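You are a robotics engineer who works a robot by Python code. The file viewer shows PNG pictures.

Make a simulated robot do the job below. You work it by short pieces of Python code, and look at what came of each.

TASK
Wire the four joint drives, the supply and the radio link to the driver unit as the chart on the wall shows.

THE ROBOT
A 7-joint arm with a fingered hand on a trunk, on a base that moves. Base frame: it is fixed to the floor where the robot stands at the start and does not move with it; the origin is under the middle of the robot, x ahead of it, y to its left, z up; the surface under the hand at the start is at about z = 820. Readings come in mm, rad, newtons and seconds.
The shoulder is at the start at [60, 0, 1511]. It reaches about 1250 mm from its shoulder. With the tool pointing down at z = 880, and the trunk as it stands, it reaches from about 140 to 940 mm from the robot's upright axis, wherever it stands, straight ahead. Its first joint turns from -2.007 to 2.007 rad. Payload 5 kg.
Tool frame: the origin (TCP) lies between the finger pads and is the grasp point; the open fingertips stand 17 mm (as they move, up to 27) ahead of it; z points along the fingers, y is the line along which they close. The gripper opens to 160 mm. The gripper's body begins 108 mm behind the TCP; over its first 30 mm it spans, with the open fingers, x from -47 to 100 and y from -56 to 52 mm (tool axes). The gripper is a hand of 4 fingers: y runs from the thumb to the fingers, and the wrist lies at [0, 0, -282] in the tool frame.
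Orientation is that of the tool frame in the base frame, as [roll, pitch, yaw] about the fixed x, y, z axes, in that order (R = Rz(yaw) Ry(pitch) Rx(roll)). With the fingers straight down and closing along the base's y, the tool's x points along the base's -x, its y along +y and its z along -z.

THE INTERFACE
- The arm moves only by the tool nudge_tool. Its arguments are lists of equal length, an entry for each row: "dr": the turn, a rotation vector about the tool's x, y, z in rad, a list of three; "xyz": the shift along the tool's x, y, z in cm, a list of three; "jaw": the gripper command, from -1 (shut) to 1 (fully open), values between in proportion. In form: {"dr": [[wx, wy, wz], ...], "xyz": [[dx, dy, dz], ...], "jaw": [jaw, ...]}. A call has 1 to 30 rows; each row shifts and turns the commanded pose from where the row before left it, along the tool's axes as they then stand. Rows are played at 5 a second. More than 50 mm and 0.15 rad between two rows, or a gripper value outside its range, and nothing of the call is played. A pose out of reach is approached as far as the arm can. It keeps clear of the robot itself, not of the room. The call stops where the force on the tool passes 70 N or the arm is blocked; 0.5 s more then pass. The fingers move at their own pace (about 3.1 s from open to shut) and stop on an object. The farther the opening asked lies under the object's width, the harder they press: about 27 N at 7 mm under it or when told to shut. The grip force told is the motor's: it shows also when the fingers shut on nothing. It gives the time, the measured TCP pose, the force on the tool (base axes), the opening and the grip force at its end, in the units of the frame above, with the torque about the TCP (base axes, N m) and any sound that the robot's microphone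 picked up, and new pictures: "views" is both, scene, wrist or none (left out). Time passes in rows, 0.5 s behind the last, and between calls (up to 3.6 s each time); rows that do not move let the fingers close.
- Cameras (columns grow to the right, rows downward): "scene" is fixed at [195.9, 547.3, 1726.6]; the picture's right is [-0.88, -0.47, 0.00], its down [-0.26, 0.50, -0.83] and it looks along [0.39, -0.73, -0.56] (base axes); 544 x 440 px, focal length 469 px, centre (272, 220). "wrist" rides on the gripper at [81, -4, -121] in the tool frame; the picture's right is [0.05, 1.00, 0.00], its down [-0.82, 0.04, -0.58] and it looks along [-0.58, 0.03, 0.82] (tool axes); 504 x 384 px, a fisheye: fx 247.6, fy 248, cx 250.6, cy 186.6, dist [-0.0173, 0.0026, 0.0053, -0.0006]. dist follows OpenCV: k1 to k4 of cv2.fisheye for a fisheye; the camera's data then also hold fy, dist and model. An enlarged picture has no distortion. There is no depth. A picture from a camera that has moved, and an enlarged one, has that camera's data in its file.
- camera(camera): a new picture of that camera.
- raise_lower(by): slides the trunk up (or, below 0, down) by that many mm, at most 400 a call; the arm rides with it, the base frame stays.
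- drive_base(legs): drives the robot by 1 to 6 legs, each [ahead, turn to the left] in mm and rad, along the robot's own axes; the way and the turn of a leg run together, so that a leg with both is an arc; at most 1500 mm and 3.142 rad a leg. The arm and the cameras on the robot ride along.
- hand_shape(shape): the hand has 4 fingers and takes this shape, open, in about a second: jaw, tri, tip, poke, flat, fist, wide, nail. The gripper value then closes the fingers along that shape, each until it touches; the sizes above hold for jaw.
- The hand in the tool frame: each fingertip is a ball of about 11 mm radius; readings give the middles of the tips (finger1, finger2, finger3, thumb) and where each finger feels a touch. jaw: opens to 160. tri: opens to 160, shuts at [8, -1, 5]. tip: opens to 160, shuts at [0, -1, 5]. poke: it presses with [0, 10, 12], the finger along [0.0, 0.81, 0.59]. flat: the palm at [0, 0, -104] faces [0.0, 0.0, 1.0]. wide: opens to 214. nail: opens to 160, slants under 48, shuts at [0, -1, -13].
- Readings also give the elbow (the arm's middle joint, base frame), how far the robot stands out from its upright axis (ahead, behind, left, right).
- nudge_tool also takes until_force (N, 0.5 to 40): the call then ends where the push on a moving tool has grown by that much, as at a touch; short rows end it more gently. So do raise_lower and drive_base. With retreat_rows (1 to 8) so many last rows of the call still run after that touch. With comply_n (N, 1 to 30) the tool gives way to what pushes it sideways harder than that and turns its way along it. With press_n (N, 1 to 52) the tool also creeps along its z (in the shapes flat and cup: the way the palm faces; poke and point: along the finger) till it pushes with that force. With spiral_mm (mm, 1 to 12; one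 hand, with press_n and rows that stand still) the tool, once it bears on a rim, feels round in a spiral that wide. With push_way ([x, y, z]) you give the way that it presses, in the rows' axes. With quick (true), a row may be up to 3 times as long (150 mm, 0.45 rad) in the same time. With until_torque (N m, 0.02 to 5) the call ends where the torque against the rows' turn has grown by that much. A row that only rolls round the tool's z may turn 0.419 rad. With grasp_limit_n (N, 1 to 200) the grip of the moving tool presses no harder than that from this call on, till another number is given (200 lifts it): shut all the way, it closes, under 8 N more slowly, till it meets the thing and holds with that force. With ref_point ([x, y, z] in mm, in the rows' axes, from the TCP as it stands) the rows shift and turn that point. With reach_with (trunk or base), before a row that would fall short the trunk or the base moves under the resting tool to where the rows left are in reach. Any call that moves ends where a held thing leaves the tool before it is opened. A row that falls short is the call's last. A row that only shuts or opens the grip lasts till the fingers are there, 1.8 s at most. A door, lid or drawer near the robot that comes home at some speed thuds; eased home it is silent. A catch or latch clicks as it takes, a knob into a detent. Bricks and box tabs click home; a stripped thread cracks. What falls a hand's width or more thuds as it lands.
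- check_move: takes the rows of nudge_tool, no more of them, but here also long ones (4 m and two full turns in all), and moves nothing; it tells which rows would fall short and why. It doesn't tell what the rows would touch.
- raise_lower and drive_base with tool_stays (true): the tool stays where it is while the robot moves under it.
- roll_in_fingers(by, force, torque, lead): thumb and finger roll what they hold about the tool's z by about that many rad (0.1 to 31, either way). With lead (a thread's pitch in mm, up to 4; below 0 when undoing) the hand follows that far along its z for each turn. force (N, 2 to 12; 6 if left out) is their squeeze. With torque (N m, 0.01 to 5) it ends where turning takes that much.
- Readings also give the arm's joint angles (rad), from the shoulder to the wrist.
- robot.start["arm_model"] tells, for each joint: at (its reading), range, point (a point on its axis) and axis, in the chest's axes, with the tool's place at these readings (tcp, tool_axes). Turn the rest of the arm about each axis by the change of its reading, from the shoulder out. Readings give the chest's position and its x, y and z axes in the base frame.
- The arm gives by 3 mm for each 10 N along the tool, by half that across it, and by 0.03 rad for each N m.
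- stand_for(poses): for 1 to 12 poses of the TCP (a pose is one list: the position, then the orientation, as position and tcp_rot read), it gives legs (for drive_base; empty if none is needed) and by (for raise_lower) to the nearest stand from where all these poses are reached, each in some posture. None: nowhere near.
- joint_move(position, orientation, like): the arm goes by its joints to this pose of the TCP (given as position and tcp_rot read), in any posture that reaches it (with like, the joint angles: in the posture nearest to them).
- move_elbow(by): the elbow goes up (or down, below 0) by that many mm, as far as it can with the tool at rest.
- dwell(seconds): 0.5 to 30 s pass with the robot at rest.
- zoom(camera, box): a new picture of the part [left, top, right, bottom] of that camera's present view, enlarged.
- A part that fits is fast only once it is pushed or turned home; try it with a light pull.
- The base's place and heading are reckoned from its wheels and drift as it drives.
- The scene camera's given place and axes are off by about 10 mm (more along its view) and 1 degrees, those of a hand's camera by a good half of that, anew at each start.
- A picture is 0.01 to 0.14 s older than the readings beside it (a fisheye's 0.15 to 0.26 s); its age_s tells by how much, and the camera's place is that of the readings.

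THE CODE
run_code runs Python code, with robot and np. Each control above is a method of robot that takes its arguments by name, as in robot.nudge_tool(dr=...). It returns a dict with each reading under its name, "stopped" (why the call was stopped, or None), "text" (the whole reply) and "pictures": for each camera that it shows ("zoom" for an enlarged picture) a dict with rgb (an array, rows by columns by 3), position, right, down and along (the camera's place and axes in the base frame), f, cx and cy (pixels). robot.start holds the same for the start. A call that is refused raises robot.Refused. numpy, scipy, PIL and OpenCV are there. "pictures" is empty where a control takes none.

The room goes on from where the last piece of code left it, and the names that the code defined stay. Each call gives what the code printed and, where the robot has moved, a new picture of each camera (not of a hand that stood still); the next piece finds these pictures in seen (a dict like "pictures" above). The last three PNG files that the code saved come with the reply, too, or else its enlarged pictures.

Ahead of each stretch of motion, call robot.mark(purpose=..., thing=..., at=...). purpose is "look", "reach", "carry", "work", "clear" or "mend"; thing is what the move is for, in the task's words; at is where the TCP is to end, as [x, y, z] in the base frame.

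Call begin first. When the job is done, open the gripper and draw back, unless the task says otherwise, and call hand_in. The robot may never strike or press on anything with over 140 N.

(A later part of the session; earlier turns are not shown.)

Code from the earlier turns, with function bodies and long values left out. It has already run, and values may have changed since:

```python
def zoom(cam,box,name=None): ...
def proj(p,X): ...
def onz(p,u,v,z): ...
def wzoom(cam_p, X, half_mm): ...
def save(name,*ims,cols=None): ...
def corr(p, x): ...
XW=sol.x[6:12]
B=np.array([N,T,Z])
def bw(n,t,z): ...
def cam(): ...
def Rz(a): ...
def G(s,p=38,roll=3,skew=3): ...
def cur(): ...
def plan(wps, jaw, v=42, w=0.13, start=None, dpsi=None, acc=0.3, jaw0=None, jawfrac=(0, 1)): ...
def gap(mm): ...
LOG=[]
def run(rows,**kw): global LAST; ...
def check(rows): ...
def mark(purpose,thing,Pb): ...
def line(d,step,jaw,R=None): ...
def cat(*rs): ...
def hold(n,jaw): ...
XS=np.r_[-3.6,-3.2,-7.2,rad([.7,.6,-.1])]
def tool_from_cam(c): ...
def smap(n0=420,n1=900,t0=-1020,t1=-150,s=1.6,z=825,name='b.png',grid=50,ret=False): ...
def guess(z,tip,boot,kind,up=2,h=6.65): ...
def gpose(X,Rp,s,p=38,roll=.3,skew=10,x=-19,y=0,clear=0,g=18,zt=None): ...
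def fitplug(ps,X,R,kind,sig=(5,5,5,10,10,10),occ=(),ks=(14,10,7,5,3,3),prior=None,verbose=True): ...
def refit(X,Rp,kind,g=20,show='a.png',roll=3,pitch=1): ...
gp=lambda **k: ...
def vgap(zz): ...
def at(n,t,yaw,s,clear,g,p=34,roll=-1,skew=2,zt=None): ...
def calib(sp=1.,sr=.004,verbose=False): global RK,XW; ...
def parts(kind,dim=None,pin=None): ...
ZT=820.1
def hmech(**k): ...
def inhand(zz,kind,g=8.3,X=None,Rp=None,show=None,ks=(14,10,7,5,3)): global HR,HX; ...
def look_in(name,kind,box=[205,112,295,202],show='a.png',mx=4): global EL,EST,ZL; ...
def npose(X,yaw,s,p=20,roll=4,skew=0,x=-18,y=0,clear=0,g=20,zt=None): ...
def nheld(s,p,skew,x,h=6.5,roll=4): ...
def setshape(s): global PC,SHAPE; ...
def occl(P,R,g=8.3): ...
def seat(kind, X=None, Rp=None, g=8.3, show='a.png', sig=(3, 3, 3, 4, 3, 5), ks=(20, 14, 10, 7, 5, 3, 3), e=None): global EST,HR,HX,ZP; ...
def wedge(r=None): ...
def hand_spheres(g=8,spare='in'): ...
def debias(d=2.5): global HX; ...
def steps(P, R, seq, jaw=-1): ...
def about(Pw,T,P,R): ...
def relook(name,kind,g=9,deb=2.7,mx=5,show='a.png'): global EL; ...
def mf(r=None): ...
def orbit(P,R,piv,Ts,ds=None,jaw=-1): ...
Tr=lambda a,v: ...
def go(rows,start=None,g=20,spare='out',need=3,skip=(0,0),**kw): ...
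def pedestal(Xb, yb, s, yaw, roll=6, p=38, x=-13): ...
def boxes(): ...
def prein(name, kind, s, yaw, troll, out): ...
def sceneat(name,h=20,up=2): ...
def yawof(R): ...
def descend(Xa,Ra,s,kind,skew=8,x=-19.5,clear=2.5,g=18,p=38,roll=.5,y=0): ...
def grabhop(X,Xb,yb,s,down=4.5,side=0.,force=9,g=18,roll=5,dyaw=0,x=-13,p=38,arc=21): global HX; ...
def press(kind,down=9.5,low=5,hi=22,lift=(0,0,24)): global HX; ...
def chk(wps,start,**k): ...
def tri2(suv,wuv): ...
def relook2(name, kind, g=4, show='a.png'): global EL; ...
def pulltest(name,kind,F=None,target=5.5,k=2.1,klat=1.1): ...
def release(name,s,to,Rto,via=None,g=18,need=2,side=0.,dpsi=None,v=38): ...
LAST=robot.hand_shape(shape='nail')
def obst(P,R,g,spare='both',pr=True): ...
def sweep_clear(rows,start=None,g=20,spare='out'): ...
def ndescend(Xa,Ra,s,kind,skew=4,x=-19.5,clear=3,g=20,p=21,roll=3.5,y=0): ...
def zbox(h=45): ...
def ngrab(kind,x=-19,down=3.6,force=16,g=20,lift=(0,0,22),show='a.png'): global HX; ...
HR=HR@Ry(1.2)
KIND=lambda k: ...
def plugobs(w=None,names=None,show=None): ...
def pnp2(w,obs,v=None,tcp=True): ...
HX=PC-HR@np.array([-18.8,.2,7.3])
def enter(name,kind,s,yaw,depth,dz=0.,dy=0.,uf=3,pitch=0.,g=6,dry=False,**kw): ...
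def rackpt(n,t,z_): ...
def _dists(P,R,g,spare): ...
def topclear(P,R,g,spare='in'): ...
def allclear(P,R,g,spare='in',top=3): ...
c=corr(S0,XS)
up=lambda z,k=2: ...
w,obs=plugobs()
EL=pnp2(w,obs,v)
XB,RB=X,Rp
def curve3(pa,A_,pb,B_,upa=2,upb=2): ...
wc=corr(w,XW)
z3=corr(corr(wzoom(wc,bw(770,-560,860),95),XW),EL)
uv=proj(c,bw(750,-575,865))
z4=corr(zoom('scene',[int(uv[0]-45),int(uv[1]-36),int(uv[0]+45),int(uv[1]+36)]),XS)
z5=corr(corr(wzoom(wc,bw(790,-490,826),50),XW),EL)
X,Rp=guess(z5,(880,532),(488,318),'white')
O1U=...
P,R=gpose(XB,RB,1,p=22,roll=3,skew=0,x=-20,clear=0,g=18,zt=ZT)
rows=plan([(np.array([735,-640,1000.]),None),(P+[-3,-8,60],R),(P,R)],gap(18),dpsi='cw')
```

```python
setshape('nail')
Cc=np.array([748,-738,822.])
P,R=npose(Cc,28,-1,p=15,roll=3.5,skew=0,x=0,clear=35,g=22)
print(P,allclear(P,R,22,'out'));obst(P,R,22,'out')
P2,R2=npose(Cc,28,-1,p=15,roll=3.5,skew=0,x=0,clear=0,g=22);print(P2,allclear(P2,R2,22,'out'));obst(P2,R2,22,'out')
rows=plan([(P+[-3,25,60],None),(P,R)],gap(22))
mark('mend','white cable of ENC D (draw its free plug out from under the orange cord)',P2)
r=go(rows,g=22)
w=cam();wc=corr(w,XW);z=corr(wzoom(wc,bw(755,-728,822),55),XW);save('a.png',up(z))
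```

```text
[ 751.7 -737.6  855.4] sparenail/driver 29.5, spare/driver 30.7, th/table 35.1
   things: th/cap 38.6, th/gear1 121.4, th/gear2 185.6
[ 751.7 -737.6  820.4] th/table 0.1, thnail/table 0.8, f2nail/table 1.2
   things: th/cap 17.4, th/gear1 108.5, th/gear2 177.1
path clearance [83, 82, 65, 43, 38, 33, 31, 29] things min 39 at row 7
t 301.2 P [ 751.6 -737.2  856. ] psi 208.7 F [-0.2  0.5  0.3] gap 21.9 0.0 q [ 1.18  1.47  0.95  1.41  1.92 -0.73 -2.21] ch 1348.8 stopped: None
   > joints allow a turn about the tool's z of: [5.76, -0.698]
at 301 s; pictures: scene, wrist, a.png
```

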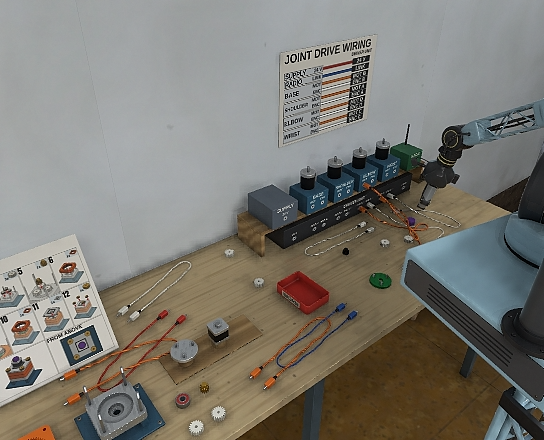

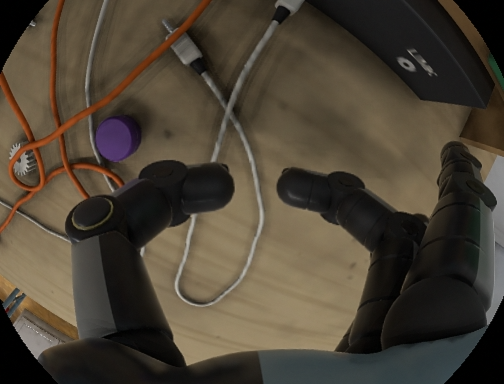

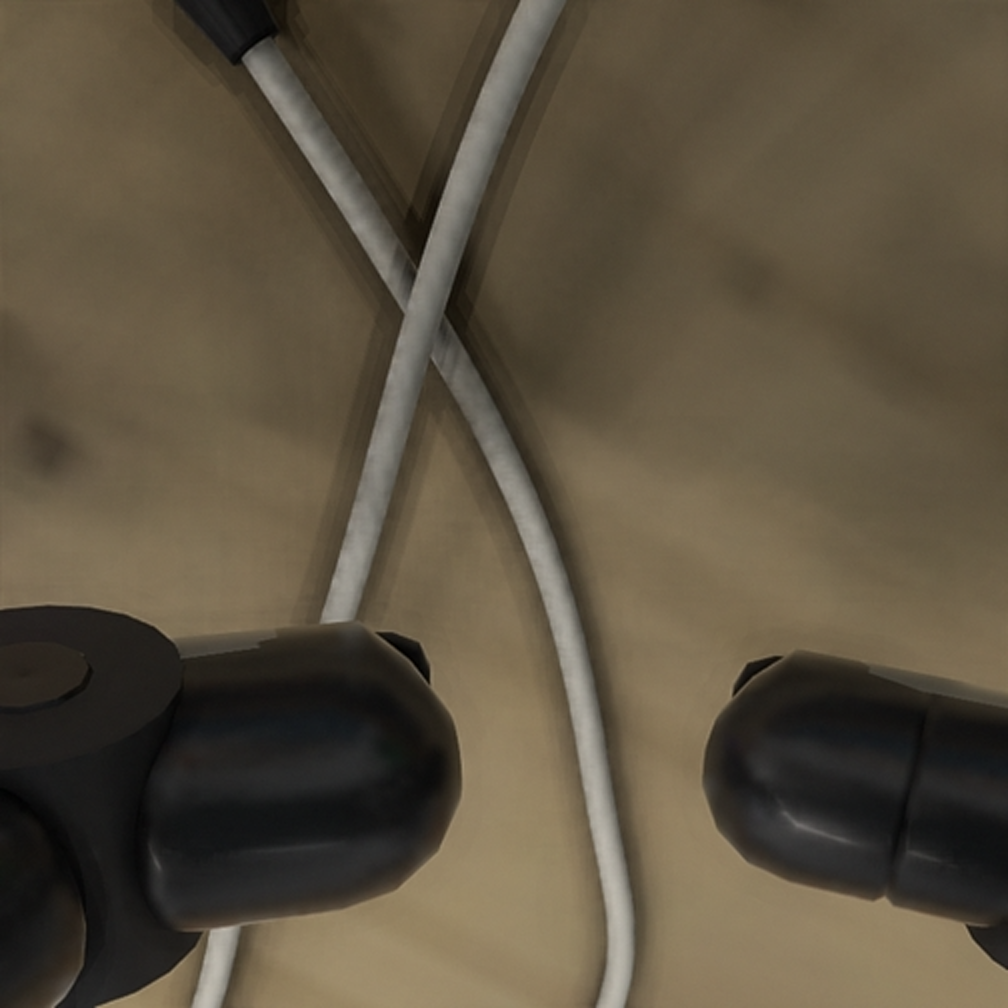

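```python
S2=np.array([B@onz(z,u/2,v/2,822) for u,v in[(258,50),(350,200),(440,350),(510,480),(560,610),(595,760),(618,900),(612,1000)]]);print(S2)
S1=np.array([B@onz(z,u/2,v/2,zz) for u,v,zz in[(425,300,830),(380,470,827),(340,610,825),(220,960,822)]]);print(S1)
print(np.array([B@onz(wc,u,v,822) for u,v in[(262,210),(255,245),(240,280),(220,298),(198,304),(178,288),(182,262),(190,230)]]))
```

```text
[[ 786.6 -679.2  822. ]
 [ 778.6 -694.2  822. ]
 [ 769.8 -710.3  822. ]
 [ 761.2 -724.4  822. ]
 [ 750.7 -737.5  822. ]
 [ 736.2 -751.3  822. ]
 [ 721.  -764.1  822. ]
 [ 707.9 -771.2  822. ]]
[[ 774.  -706.1  830. ]
 [ 755.4 -710.6  827. ]
 [ 738.4 -714.4  825. ]
 [ 688.6 -722.9  822. ]]
[[ 721.  -764.3  822. ]
 [ 691.2 -776.1  822. ]
 [ 651.9 -784.2  822. ]
 [ 622.  -779.2  822. ]
 [ 603.  -764.4  822. ]
 [ 613.6 -739.2  822. ]
 [ 645.3 -730.8  822. ]
 [ 678.4 -723.9  822. ]]
at 301 s; pictures: none, as the robot has not moved
```

```python
Cc=np.array([727,-759,822.]);EST=tool_from_cam(wc)
P2,R2=npose(Cc,29,-1,p=15,roll=3.5,skew=0,x=0,clear=-1.2,g=15)
rows=cat(plan([(P2+[1,1,14],R2),(P2,R2)],gap(15),start=EST,v=18),hold(1,gap(15)),hold(2,-1),line([0,0,7],3.5,-1,R2))
m=sweep_clear(rows,EST,15)
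r=run(rows,grasp_limit_n=10);wedge()
z=zoom('wrist',[190,90,330,230]);save('a.png',up(z))
```

```text
path clearance [33, 30, 23, 12, 3, -1, -1, -1, -1, 2, 6] things min 41 at row 0
t 304.5 P [ 732.4 -758.3  827.9] psi 209.0 F [ 0.6 -0.9  0.7] gap 0.1 4.6 q [ 1.21  1.52  0.94  1.37  1.93 -0.72 -2.29] ch 1350.5 stopped: None
   > touch: [-, -, [-33.0, 110.2, 5.7], -]
   > joints allow a turn about the tool's z of: [5.76, -0.698]
   wedge: f2 x nan z nan deg (r nan) | th x nan z nan deg (r nan)
at 305 s; pictures: scene, wrist, a.png
```

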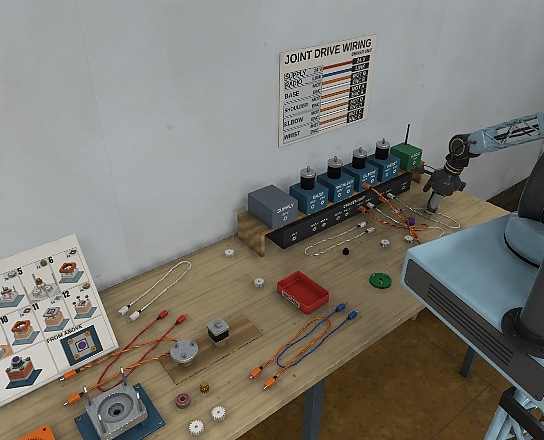

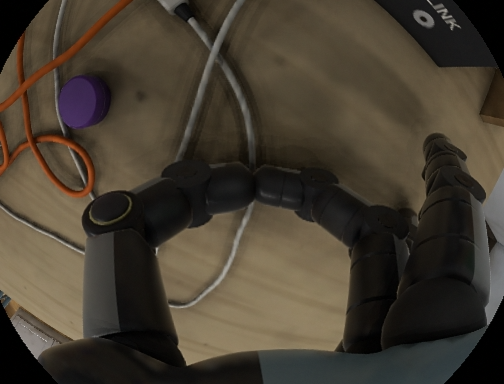

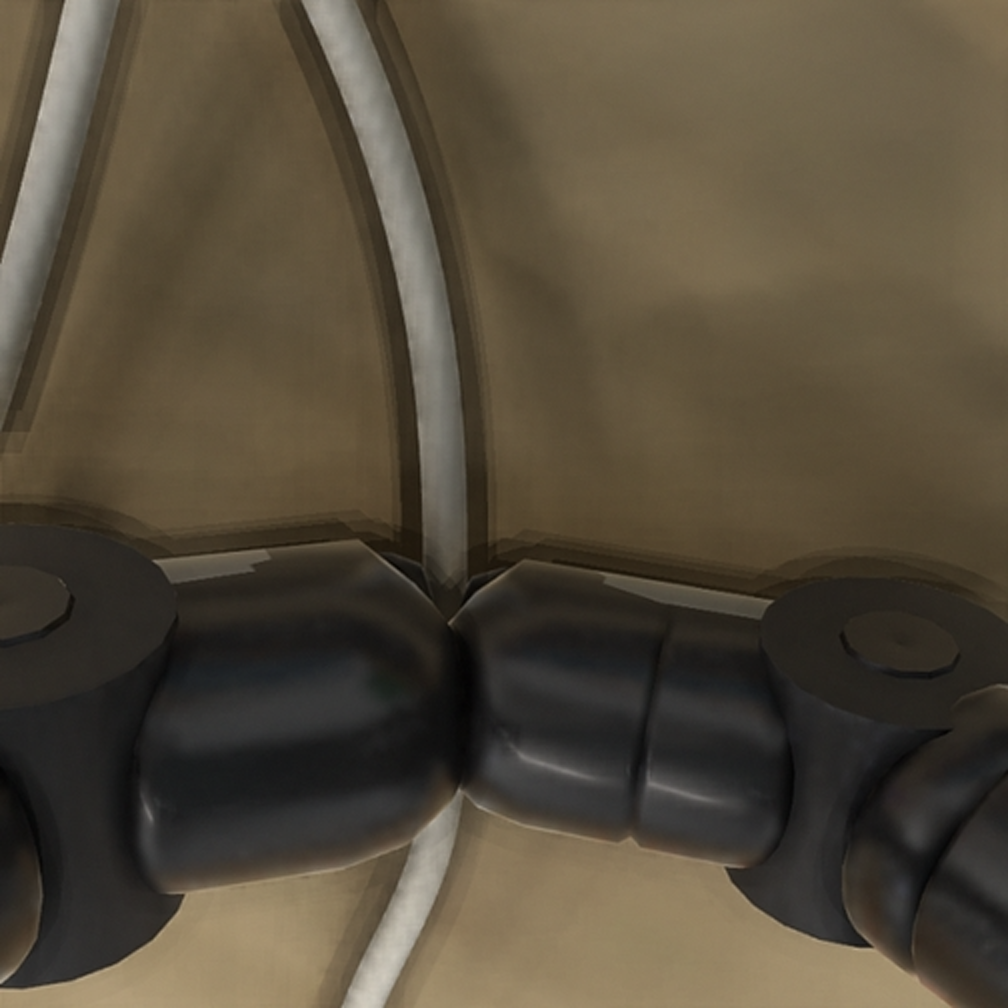

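```python
zc=corr(z,XW)
print(np.array([B@onz(zc,u/2,v/2,822) for u,v in[(330,5),(400,200),(438,400),(445,570),(430,850),(365,1000)]]))
print(LAST['fingertips'],LAST['finger_gap'],tool_from_cam(zc)[0])
uv=proj(c,bw(727,-759,828));z2=corr(zoom('scene',[int(uv[0]-20),int(uv[1]-16),int(uv[0]+20),int(uv[1]+16)]),XS);save('b.png',up(z2))
z=zoom('wrist',[225,150,285,220]);save('a.png',up(z))
```

```text
[[ 770.  -724.3  822. ]
 [ 760.2 -736.6  822. ]
 [ 747.7 -747.8  822. ]
 [ 735.2 -756.2  822. ]
 [ 711.  -769.3  822. ]
 [ 694.  -772.1  822. ]]
[[30.1, 110.4, -2.2], [0.3, 7.1, -10.6], [-30.5, 111.3, -3.4], [-0.1, -12.4, -14.0]] 0.1 [ 732.8 -758.3  827.1]
at 305 s; pictures: b.png, a.png
```

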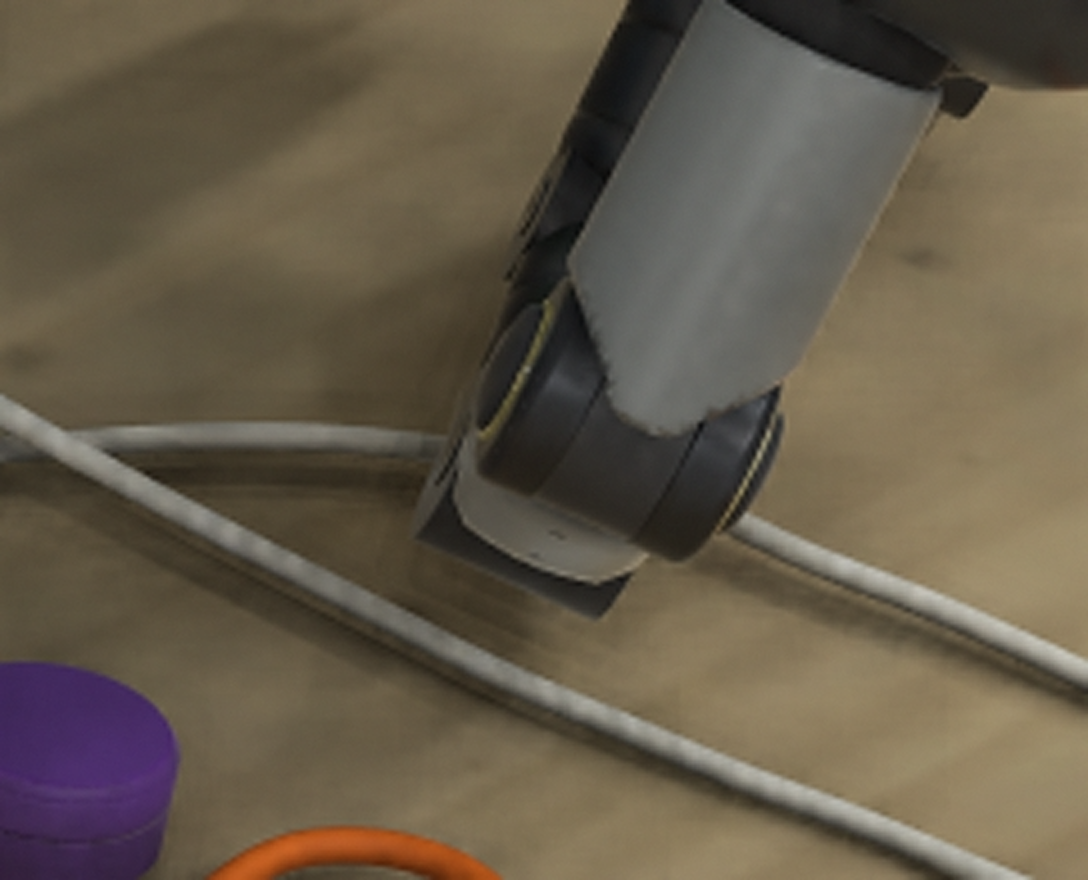

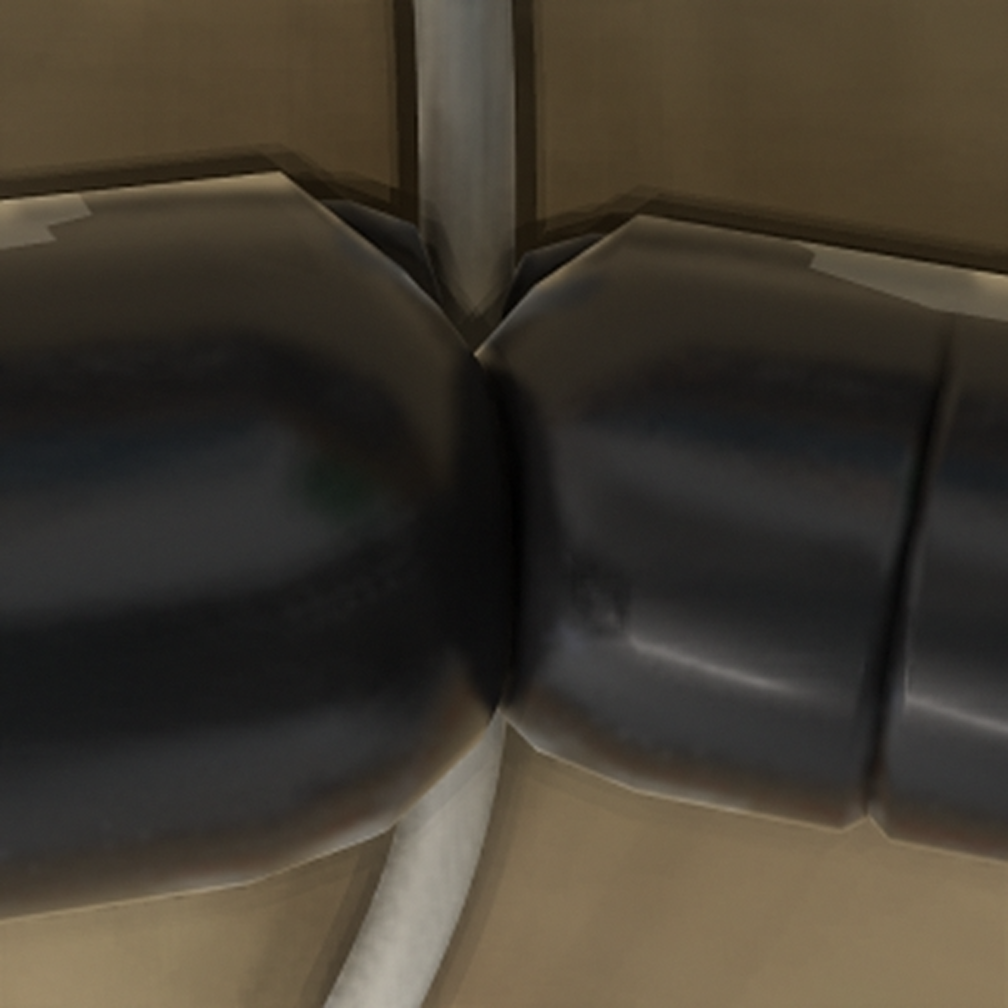

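```python
P0,R0=cur()
rows=plan([(P0+[12,-14,6],None),(np.array([768,-805,836.]),None),(np.array([770,-855,836.]),None),(np.array([748,-900,836.]),R0)],-1,v=22,acc=.35)
mark('mend','white cable of ENC D (draw its free plug out from under the orange cord)',[748,-900,836.])
r=go(rows,g=4,spare='both',skip=(2,0),need=2,grasp_limit_n=16);wedge()
smap(520,900,-1000,-500,2.2,825,'b.png')
```

```text
path clearance [-7, -4, -3, -2, -2, -2, -2, -2, -2, -2] things min 51 at row 0
NOT RUN
   wedge: f2 x nan z nan deg (r nan) | th x nan z nan deg (r nan)
at 305 s; pictures: scene, wrist, b.png
```

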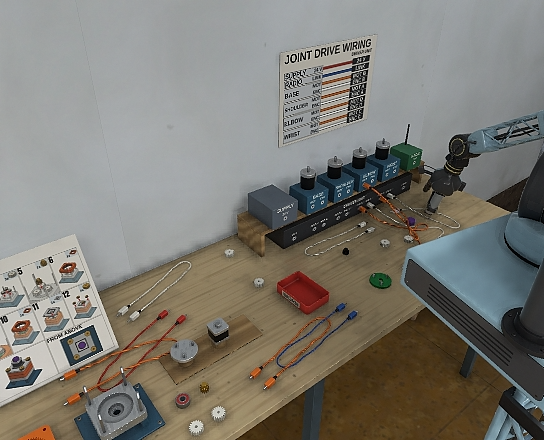

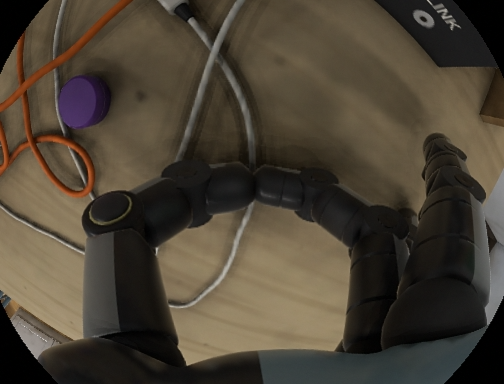

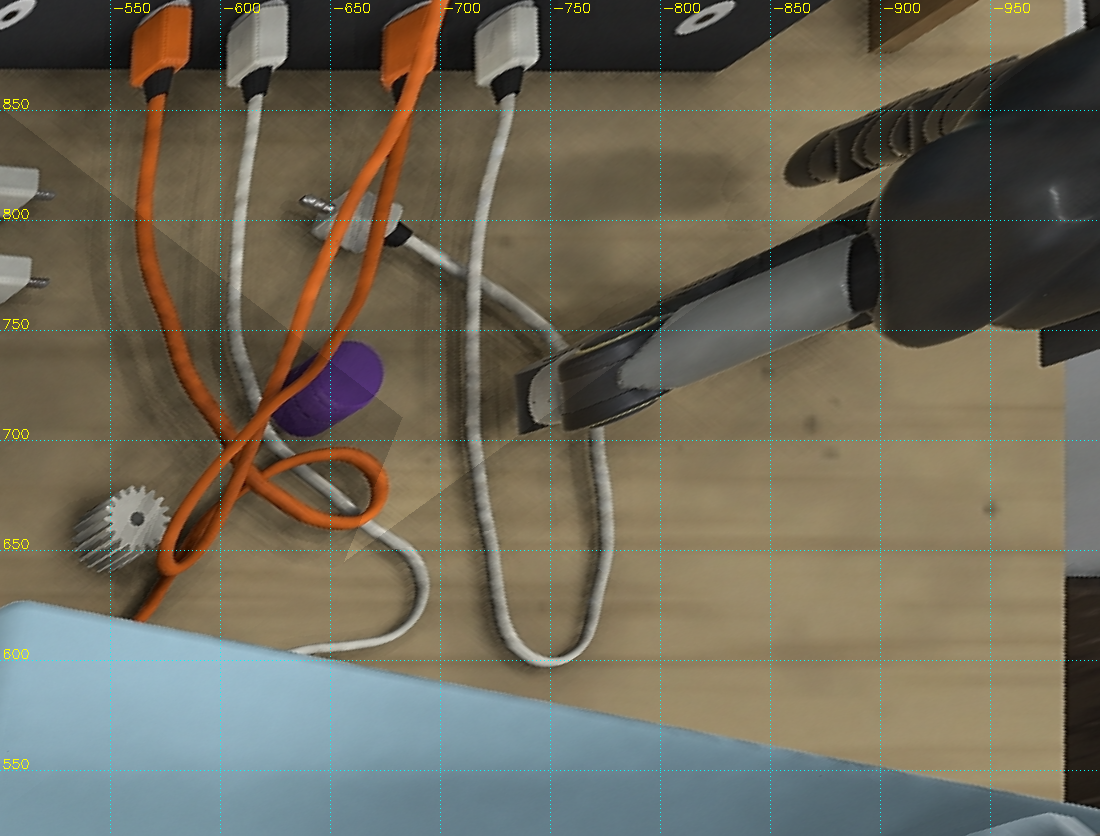

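```python
P0,R0=cur();R1=Rz(29)@G(-1,15,6,0)
rows=plan([(P0+[12,-14,9],R1),(np.array([768,-805,839.]),None),(np.array([770,-855,839.]),None),(np.array([748,-900,839.]),R1)],-1,v=22,acc=.35)
mark('mend','white cable of ENC D (draw its free plug out from under the orange cord)',[748,-900,839.])
r=go(rows,g=4,spare='both',skip=(2,0),need=2,grasp_limit_n=16)
smap(520,900,-1000,-500,2.2,825,'b.png')
```

```text
path clearance [-4, 3, 5, 5, 5, 5, 5, 5, 5, 5] things min 50 at row 0
t 307.0 P [ 748.5 -899.6  839. ] psi 210.1 F [-0.4  0.2  0.6] gap 0.1 6.9 q [ 1.15  1.65  1.08  0.9   2.03 -0.92 -2.67] ch 1350.5 stopped: None
   > joints allow a turn about the tool's z of: [5.934, -0.349]
at 307 s; pictures: scene, wrist, b.png
```

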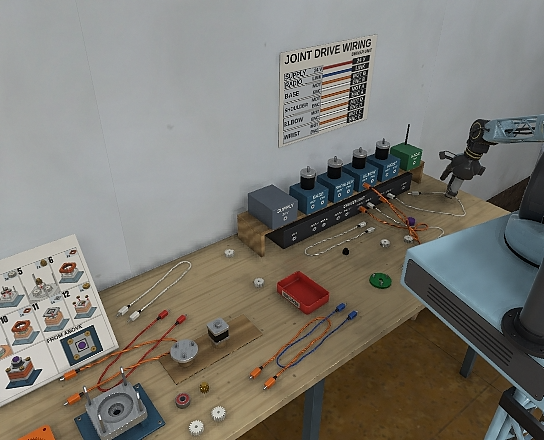

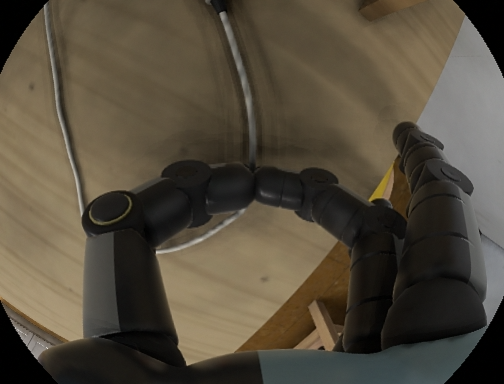

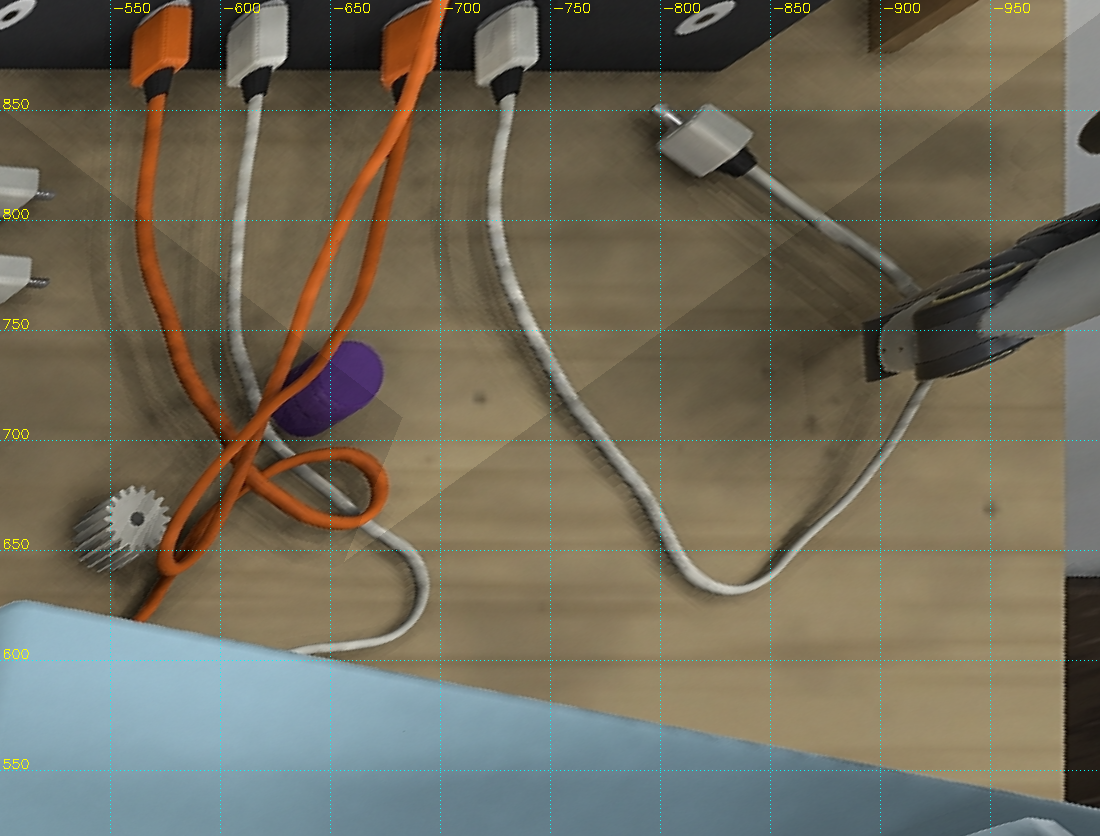

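```python
P0,R0=cur();R1=Rz(14)@G(-1,15,6,0);P1=np.array([655,-888,835.])
a=plan([(np.array([705,-903,839.]),None),(P1,R1)],-1,v=22,acc=.35)
R2=Rz(-15)@G(-1,12,4,0)
b=cat(hold(1,gap(20)),plan([(P1+[2,2,25],R1),(P1+[20,20,75],R2)],gap(20),start=(P1,R1),v=30))
mark('mend','white cable of ENC D (lay its free plug on the open bench)',P1)
r=go(cat(a,b),g=4,spare='both',need=1)
smap(520,900,-1000,-500,2.2,825,'b.png')
```

```text
path clearance [5, 5, 5, 5, 3, 2, 1, 1, 9, 25, 44, 55, 63, 69, 73, 74] things min 169 at row 14
t 311.4 P [ 674.3 -868.2  907.7] psi 165.2 F [ 0.9 -0.1 -0.4] gap 19.6 0.0 q [ 1.21  1.31  0.81  1.38  1.98 -0.71 -1.55] ch 1347.9 stopped: None
   > joints allow a turn about the tool's z of: [5.061, -1.396]
at 311 s; pictures: scene, wrist, b.png
```

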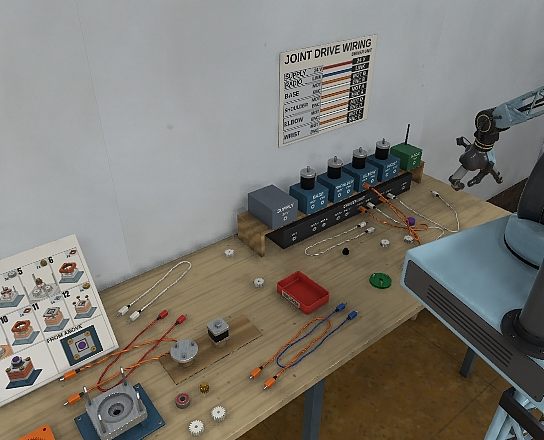

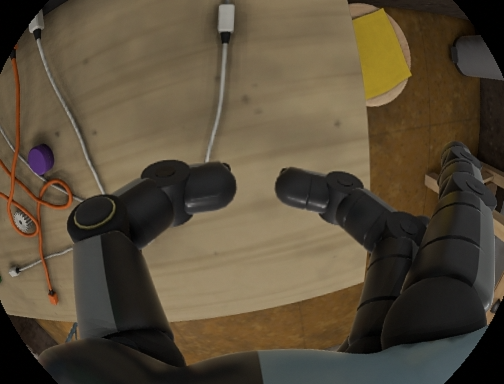

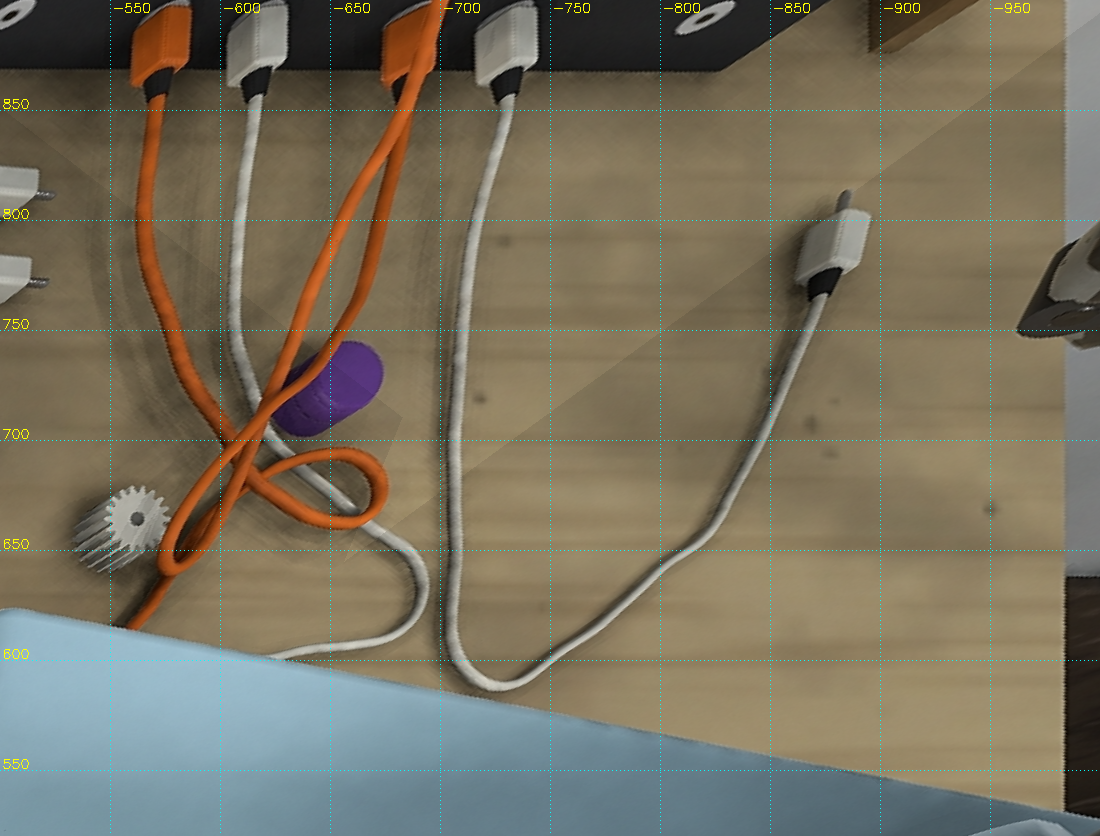

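```python
THING='white plug for ELBOW ENC'
X=np.array([799,-881,826.7]);P,R=npose(X,-14,1,p=21,roll=3.5,skew=4,x=-19.5,clear=42,g=20)
P0,R0=cur()
rows=plan([(np.array([730,-872,900.]),None),(P,R)],gap(20),dpsi='cw',w=.14)
mark('reach',THING,P-[0,0,42])
r=go(rows,g=20)
w=cam();wc=corr(w,XW);EST=tool_from_cam(wc);ZP=corr(wzoom(wc,B.T@(X-13*Rz(-14)[:,0]),38),XW);save('a.png',up(ZP))
```

```text
path clearance [88, 87, 87, 87, 86, 86, 85, 78, 69, 62, 57, 55, 57, 61, 67, 71, 68, 65, 61, 58, 54, 50, 46, 40, 34] things min 93 at row 22
t 316.8 P [ 786.  -876.9  864.5] psi -10.3 F [-0.  -0.2  0.2] gap 19.6 0.0 q [ 1.06  1.46  0.74  1.04  2.44 -0.63  1.12] ch 1349.9 stopped: None
   > joints allow a turn about the tool's z of: [2.094, -4.363]
at 317 s; pictures: scene, wrist, a.png
```

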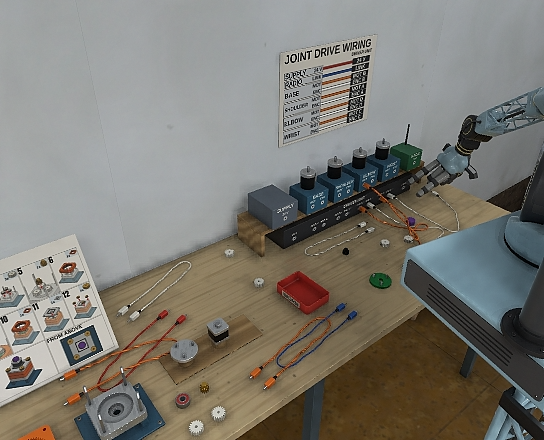

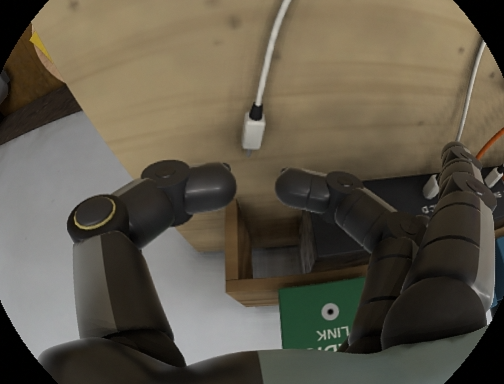

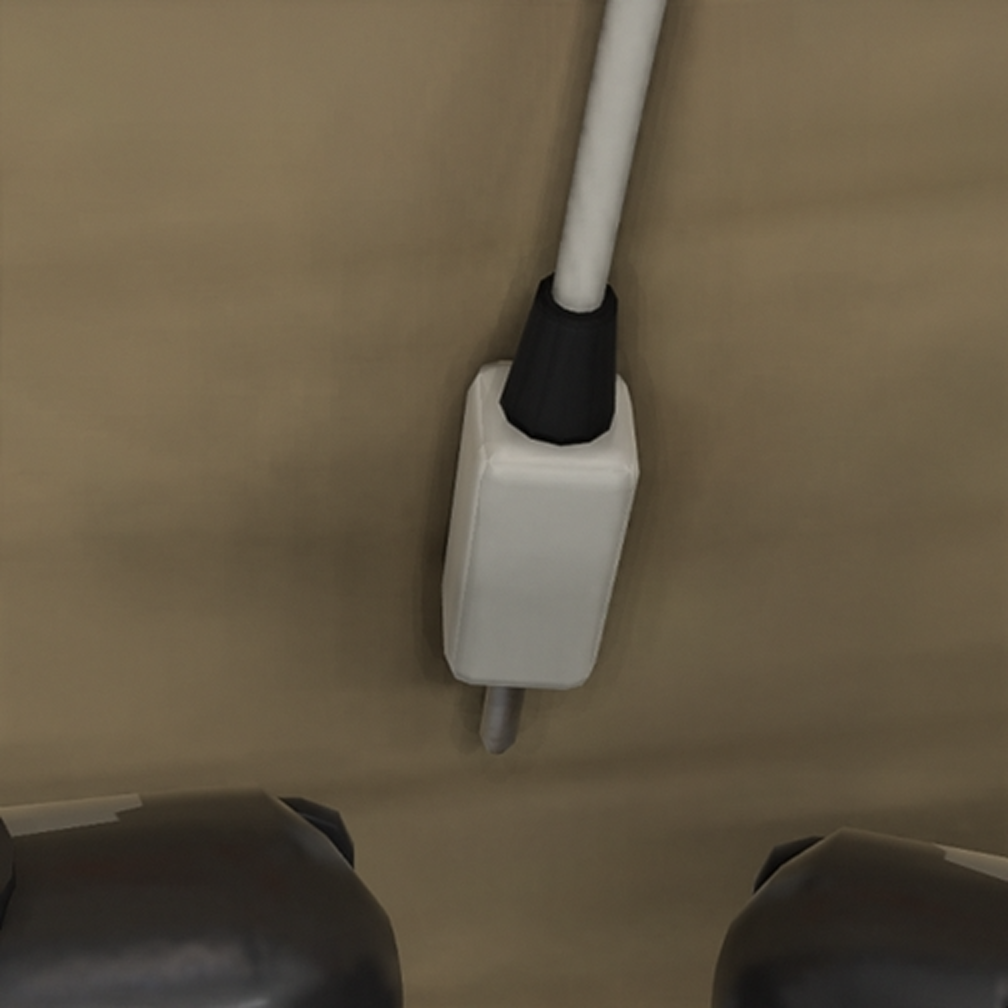

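```python
X,Rp=guess(ZP,(497,745),(580,295),'white');Xa,Ra=refit(X,Rp,'white')
hx,hr=HX.copy(),HR.copy()
for p in(21,28):
  for sk in(4,):
    P,R=npose(Xa,yawof(Ra),1,p=p,roll=3.5,skew=sk,x=-19.5,clear=0,g=20);print('pick',p,allclear(P,R,20,'out'))
    HX=R.T@(Xa-P);HR=R.T@Ra
    for tr in(20,28,36,42):
      for yw in(0,2):
        Pt,Rt=prein('uEE','white',1,yw,tr,-13.9);print('  roll',tr,'yaw',yw,allclear(Pt,Rt,6,'in'),'| open',allclear(Pt,Rt,18,'out'))
HX,HR=hx,hr
```

```text
plug [ 799.4 -878.5  825.5] rpy [  0.4   0.1 -14.5] z by length 829.8 tool z cam/read 862.9 864.5
pick 21 th/table 0.1, thnail/table 0.4, f2nail/table 0.8
  roll 20 yaw 0 sparenail/drv60 -6.3, spare/drv60 -5.3, th/drv-60 6.2 | open f2/PuEM 4.9, th/drv-60 5.8, th/drv-180 7.6
  roll 20 yaw 2 sparenail/drv60 -5.6, spare/drv60 -5.0, th/drv-60 5.4 | open th/drv-60 5.0, f2/PuEM 5.6, th/drv-180 5.7
  roll 28 yaw 0 sparenail/drv60 -1.6, spare/drv60 1.8, th/drv-60 6.2 | open th/drv-60 5.8, th/drv-180 7.7, thnail/drv-60 7.8
  roll 28 yaw 2 sparenail/drv60 -1.3, spare/drv60 2.0, th/drv-60 5.4 | open th/drv-60 5.0, th/drv-180 5.7, thnail/drv-60 7.4
  roll 36 yaw 0 th/drv-60 6.2, thnail/drv-60 8.2, th/drv-180 8.7 | open th/drv-60 5.8, th/drv-180 7.7, thnail/drv-60 7.8
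  roll 36 yaw 2 th/drv-60 5.4, th/drv-180 6.8, thnail/drv-60 8.0 | open th/drv-60 5.0, th/drv-180 5.8, thnail/drv-60 7.5
  roll 42 yaw 0 th/drv-60 6.2, thnail/drv-60 8.2, th/drv-180 9.0 | open th/drv-60 5.8, thnail/drv-60 7.8, th/drv-180 7.8
  roll 42 yaw 2 th/drv-60 5.4, th/drv-180 7.1, thnail/drv-60 8.1 | open th/drv-60 5.0, th/drv-180 5.9, thnail/drv-60 7.5
pick 28 spare/table -2.0, th/table 0.1, thnail/table 0.1
  roll 20 yaw 0 sparenail/drv60 -5.0, spare/drv60 -3.8, th/drv-60 6.3 | open f2/PuEM 4.8, th/drv-60 5.9, thnail/drv-60 7.2
  roll 20 yaw 2 sparenail/drv60 -4.7, spare/drv60 -3.6, th/drv-60 5.7 | open th/drv-60 5.1, f2/PuEM 5.5, th/drv-180 6.4
  roll 28 yaw 0 sparenail/drv60 0.6, spare/drv60 5.4, th/drv-60 6.3 | open th/drv-60 5.9, thnail/drv-60 7.2, th/drv-180 8.6
  roll 28 yaw 2 sparenail/drv60 0.8, spare/drv60 5.6, th/drv-60 5.7 | open th/drv-60 5.1, th/drv-180 6.7, thnail/drv-60 6.8
  roll 36 yaw 0 th/drv-60 6.3, thnail/drv-60 7.6, f2nail/drv-60 8.7 | open th/drv-60 5.9, thnail/drv-60 7.2, f2nail/drv-60 9.1
  roll 36 yaw 2 th/drv-60 5.7, thnail/drv-60 7.4, th/drv-180 8.4 | open th/drv-60 5.1, thnail/drv-60 6.8, th/drv-180 7.4
  roll 42 yaw 0 th/drv-60 6.3, thnail/drv-60 7.6, f2nail/drv-60 8.7 | open th/drv-60 5.9, thnail/drv-60 7.2, f2nail/drv-60 9.1
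  roll 42 yaw 2 th/drv-60 5.7, thnail/drv-60 7.4, th/drv-180 8.7 | open th/drv-60 5.1, thnail/drv-60 6.8, th/drv-180 7.5
at 317 s; pictures: a.png
```

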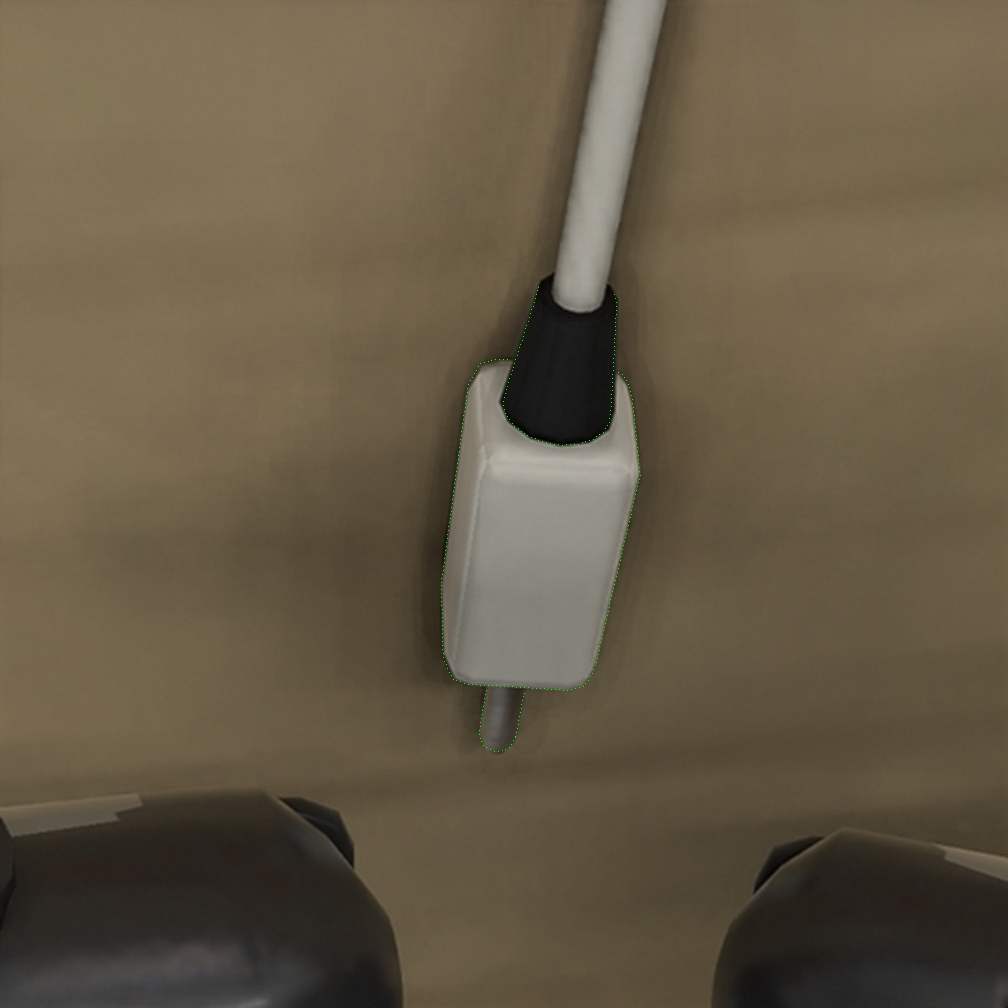

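```python
Xa=Xa+(B@ZP['position']-Xa)*(826.7-Xa[2])/((B@ZP['position'])[2]-Xa[2])*.5;Xa[2]=826.6
X,Rp=ndescend(Xa,Ra,1,'white',skew=3,p=22,roll=3.7);print(cur()[0])
```

```text
path clearance [33, 23, 10, 3] things min 94 at row 2
t 318.1 P [ 784.3 -874.   825.3] psi -12.3 F [0.4 0.3 0. ] gap 19.6 0.0 q [ 1.05  1.51  0.73  1.03  2.42 -0.57  1.14] ch 1350.0 stopped: None
   > joints allow a turn about the tool's z of: [2.094, -4.363]
plug [ 799.9 -878.9  826.2] rpy [  0.3   0.2 -14.1] | pinch in plug axes [-21.3   0.7   9.8] tool y in plug axes (skew,roll) 2.7 3.4 tilt 22.2 | tool [ 784.7 -872.8  823.7]
[ 784.3 -874.   825.3]
at 318 s; pictures: scene, wrist, a.png
```

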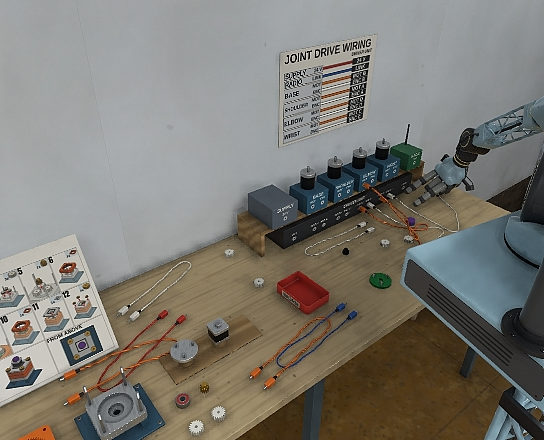

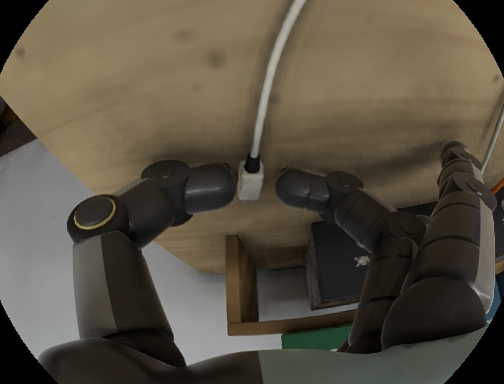

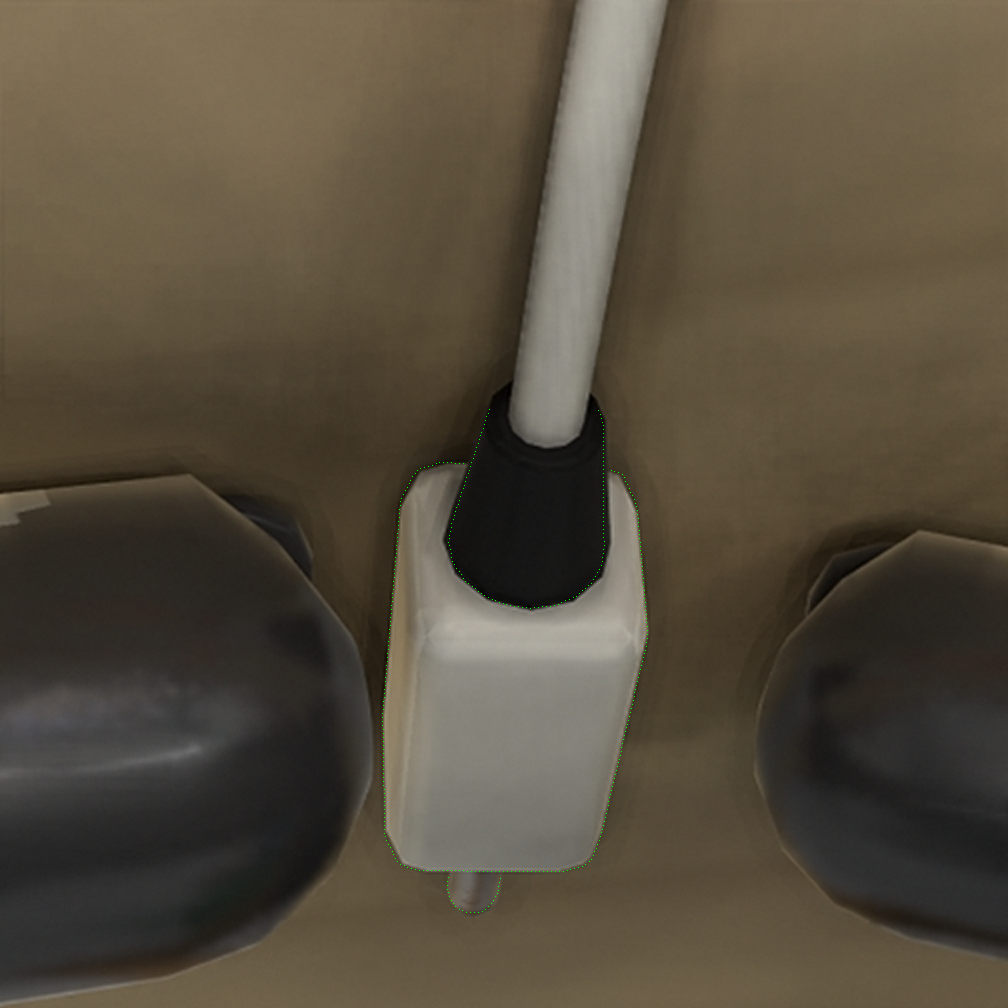

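```python
X,Rp=ngrab('white',x=-19,down=3.9,lift=(-3,6,24));print(LAST['fingertips'])
```

```text
t 321.0 P [ 784.5 -869.1  845. ] psi -12.3 F [-0.4 -0.3  0.2] gap 7.8 6.7 q [ 1.06  1.48  0.73  1.07  2.42 -0.56  1.16] ch 1349.9 stopped: None
   > touch: [-, [0.1, 6.1, -12.3], -, [-0.2, -7.0, -13.1]]
   > joints allow a turn about the tool's z of: [2.094, -4.363]
   wedge: f2 x 3 z -6 deg (r 7.4) | th x 1 z 4 deg (r 10.2)
plug [ 797.2 -871.9  848.5] rpy [  2.1   0.1 -13.9] | pinch in plug axes [-18.5  -0.5   7.5] tool y in plug axes (skew,roll) 2.4 1.5 tilt 22.0 | tool [ 784.3 -868.   843.7]
[[30.9, 97.2, 4.0], [-0.3, 13.4, -11.5], [-30.1, 94.7, 4.2], [-0.4, -17.2, -13.9]]
at 321 s; pictures: scene, wrist, a.png
```

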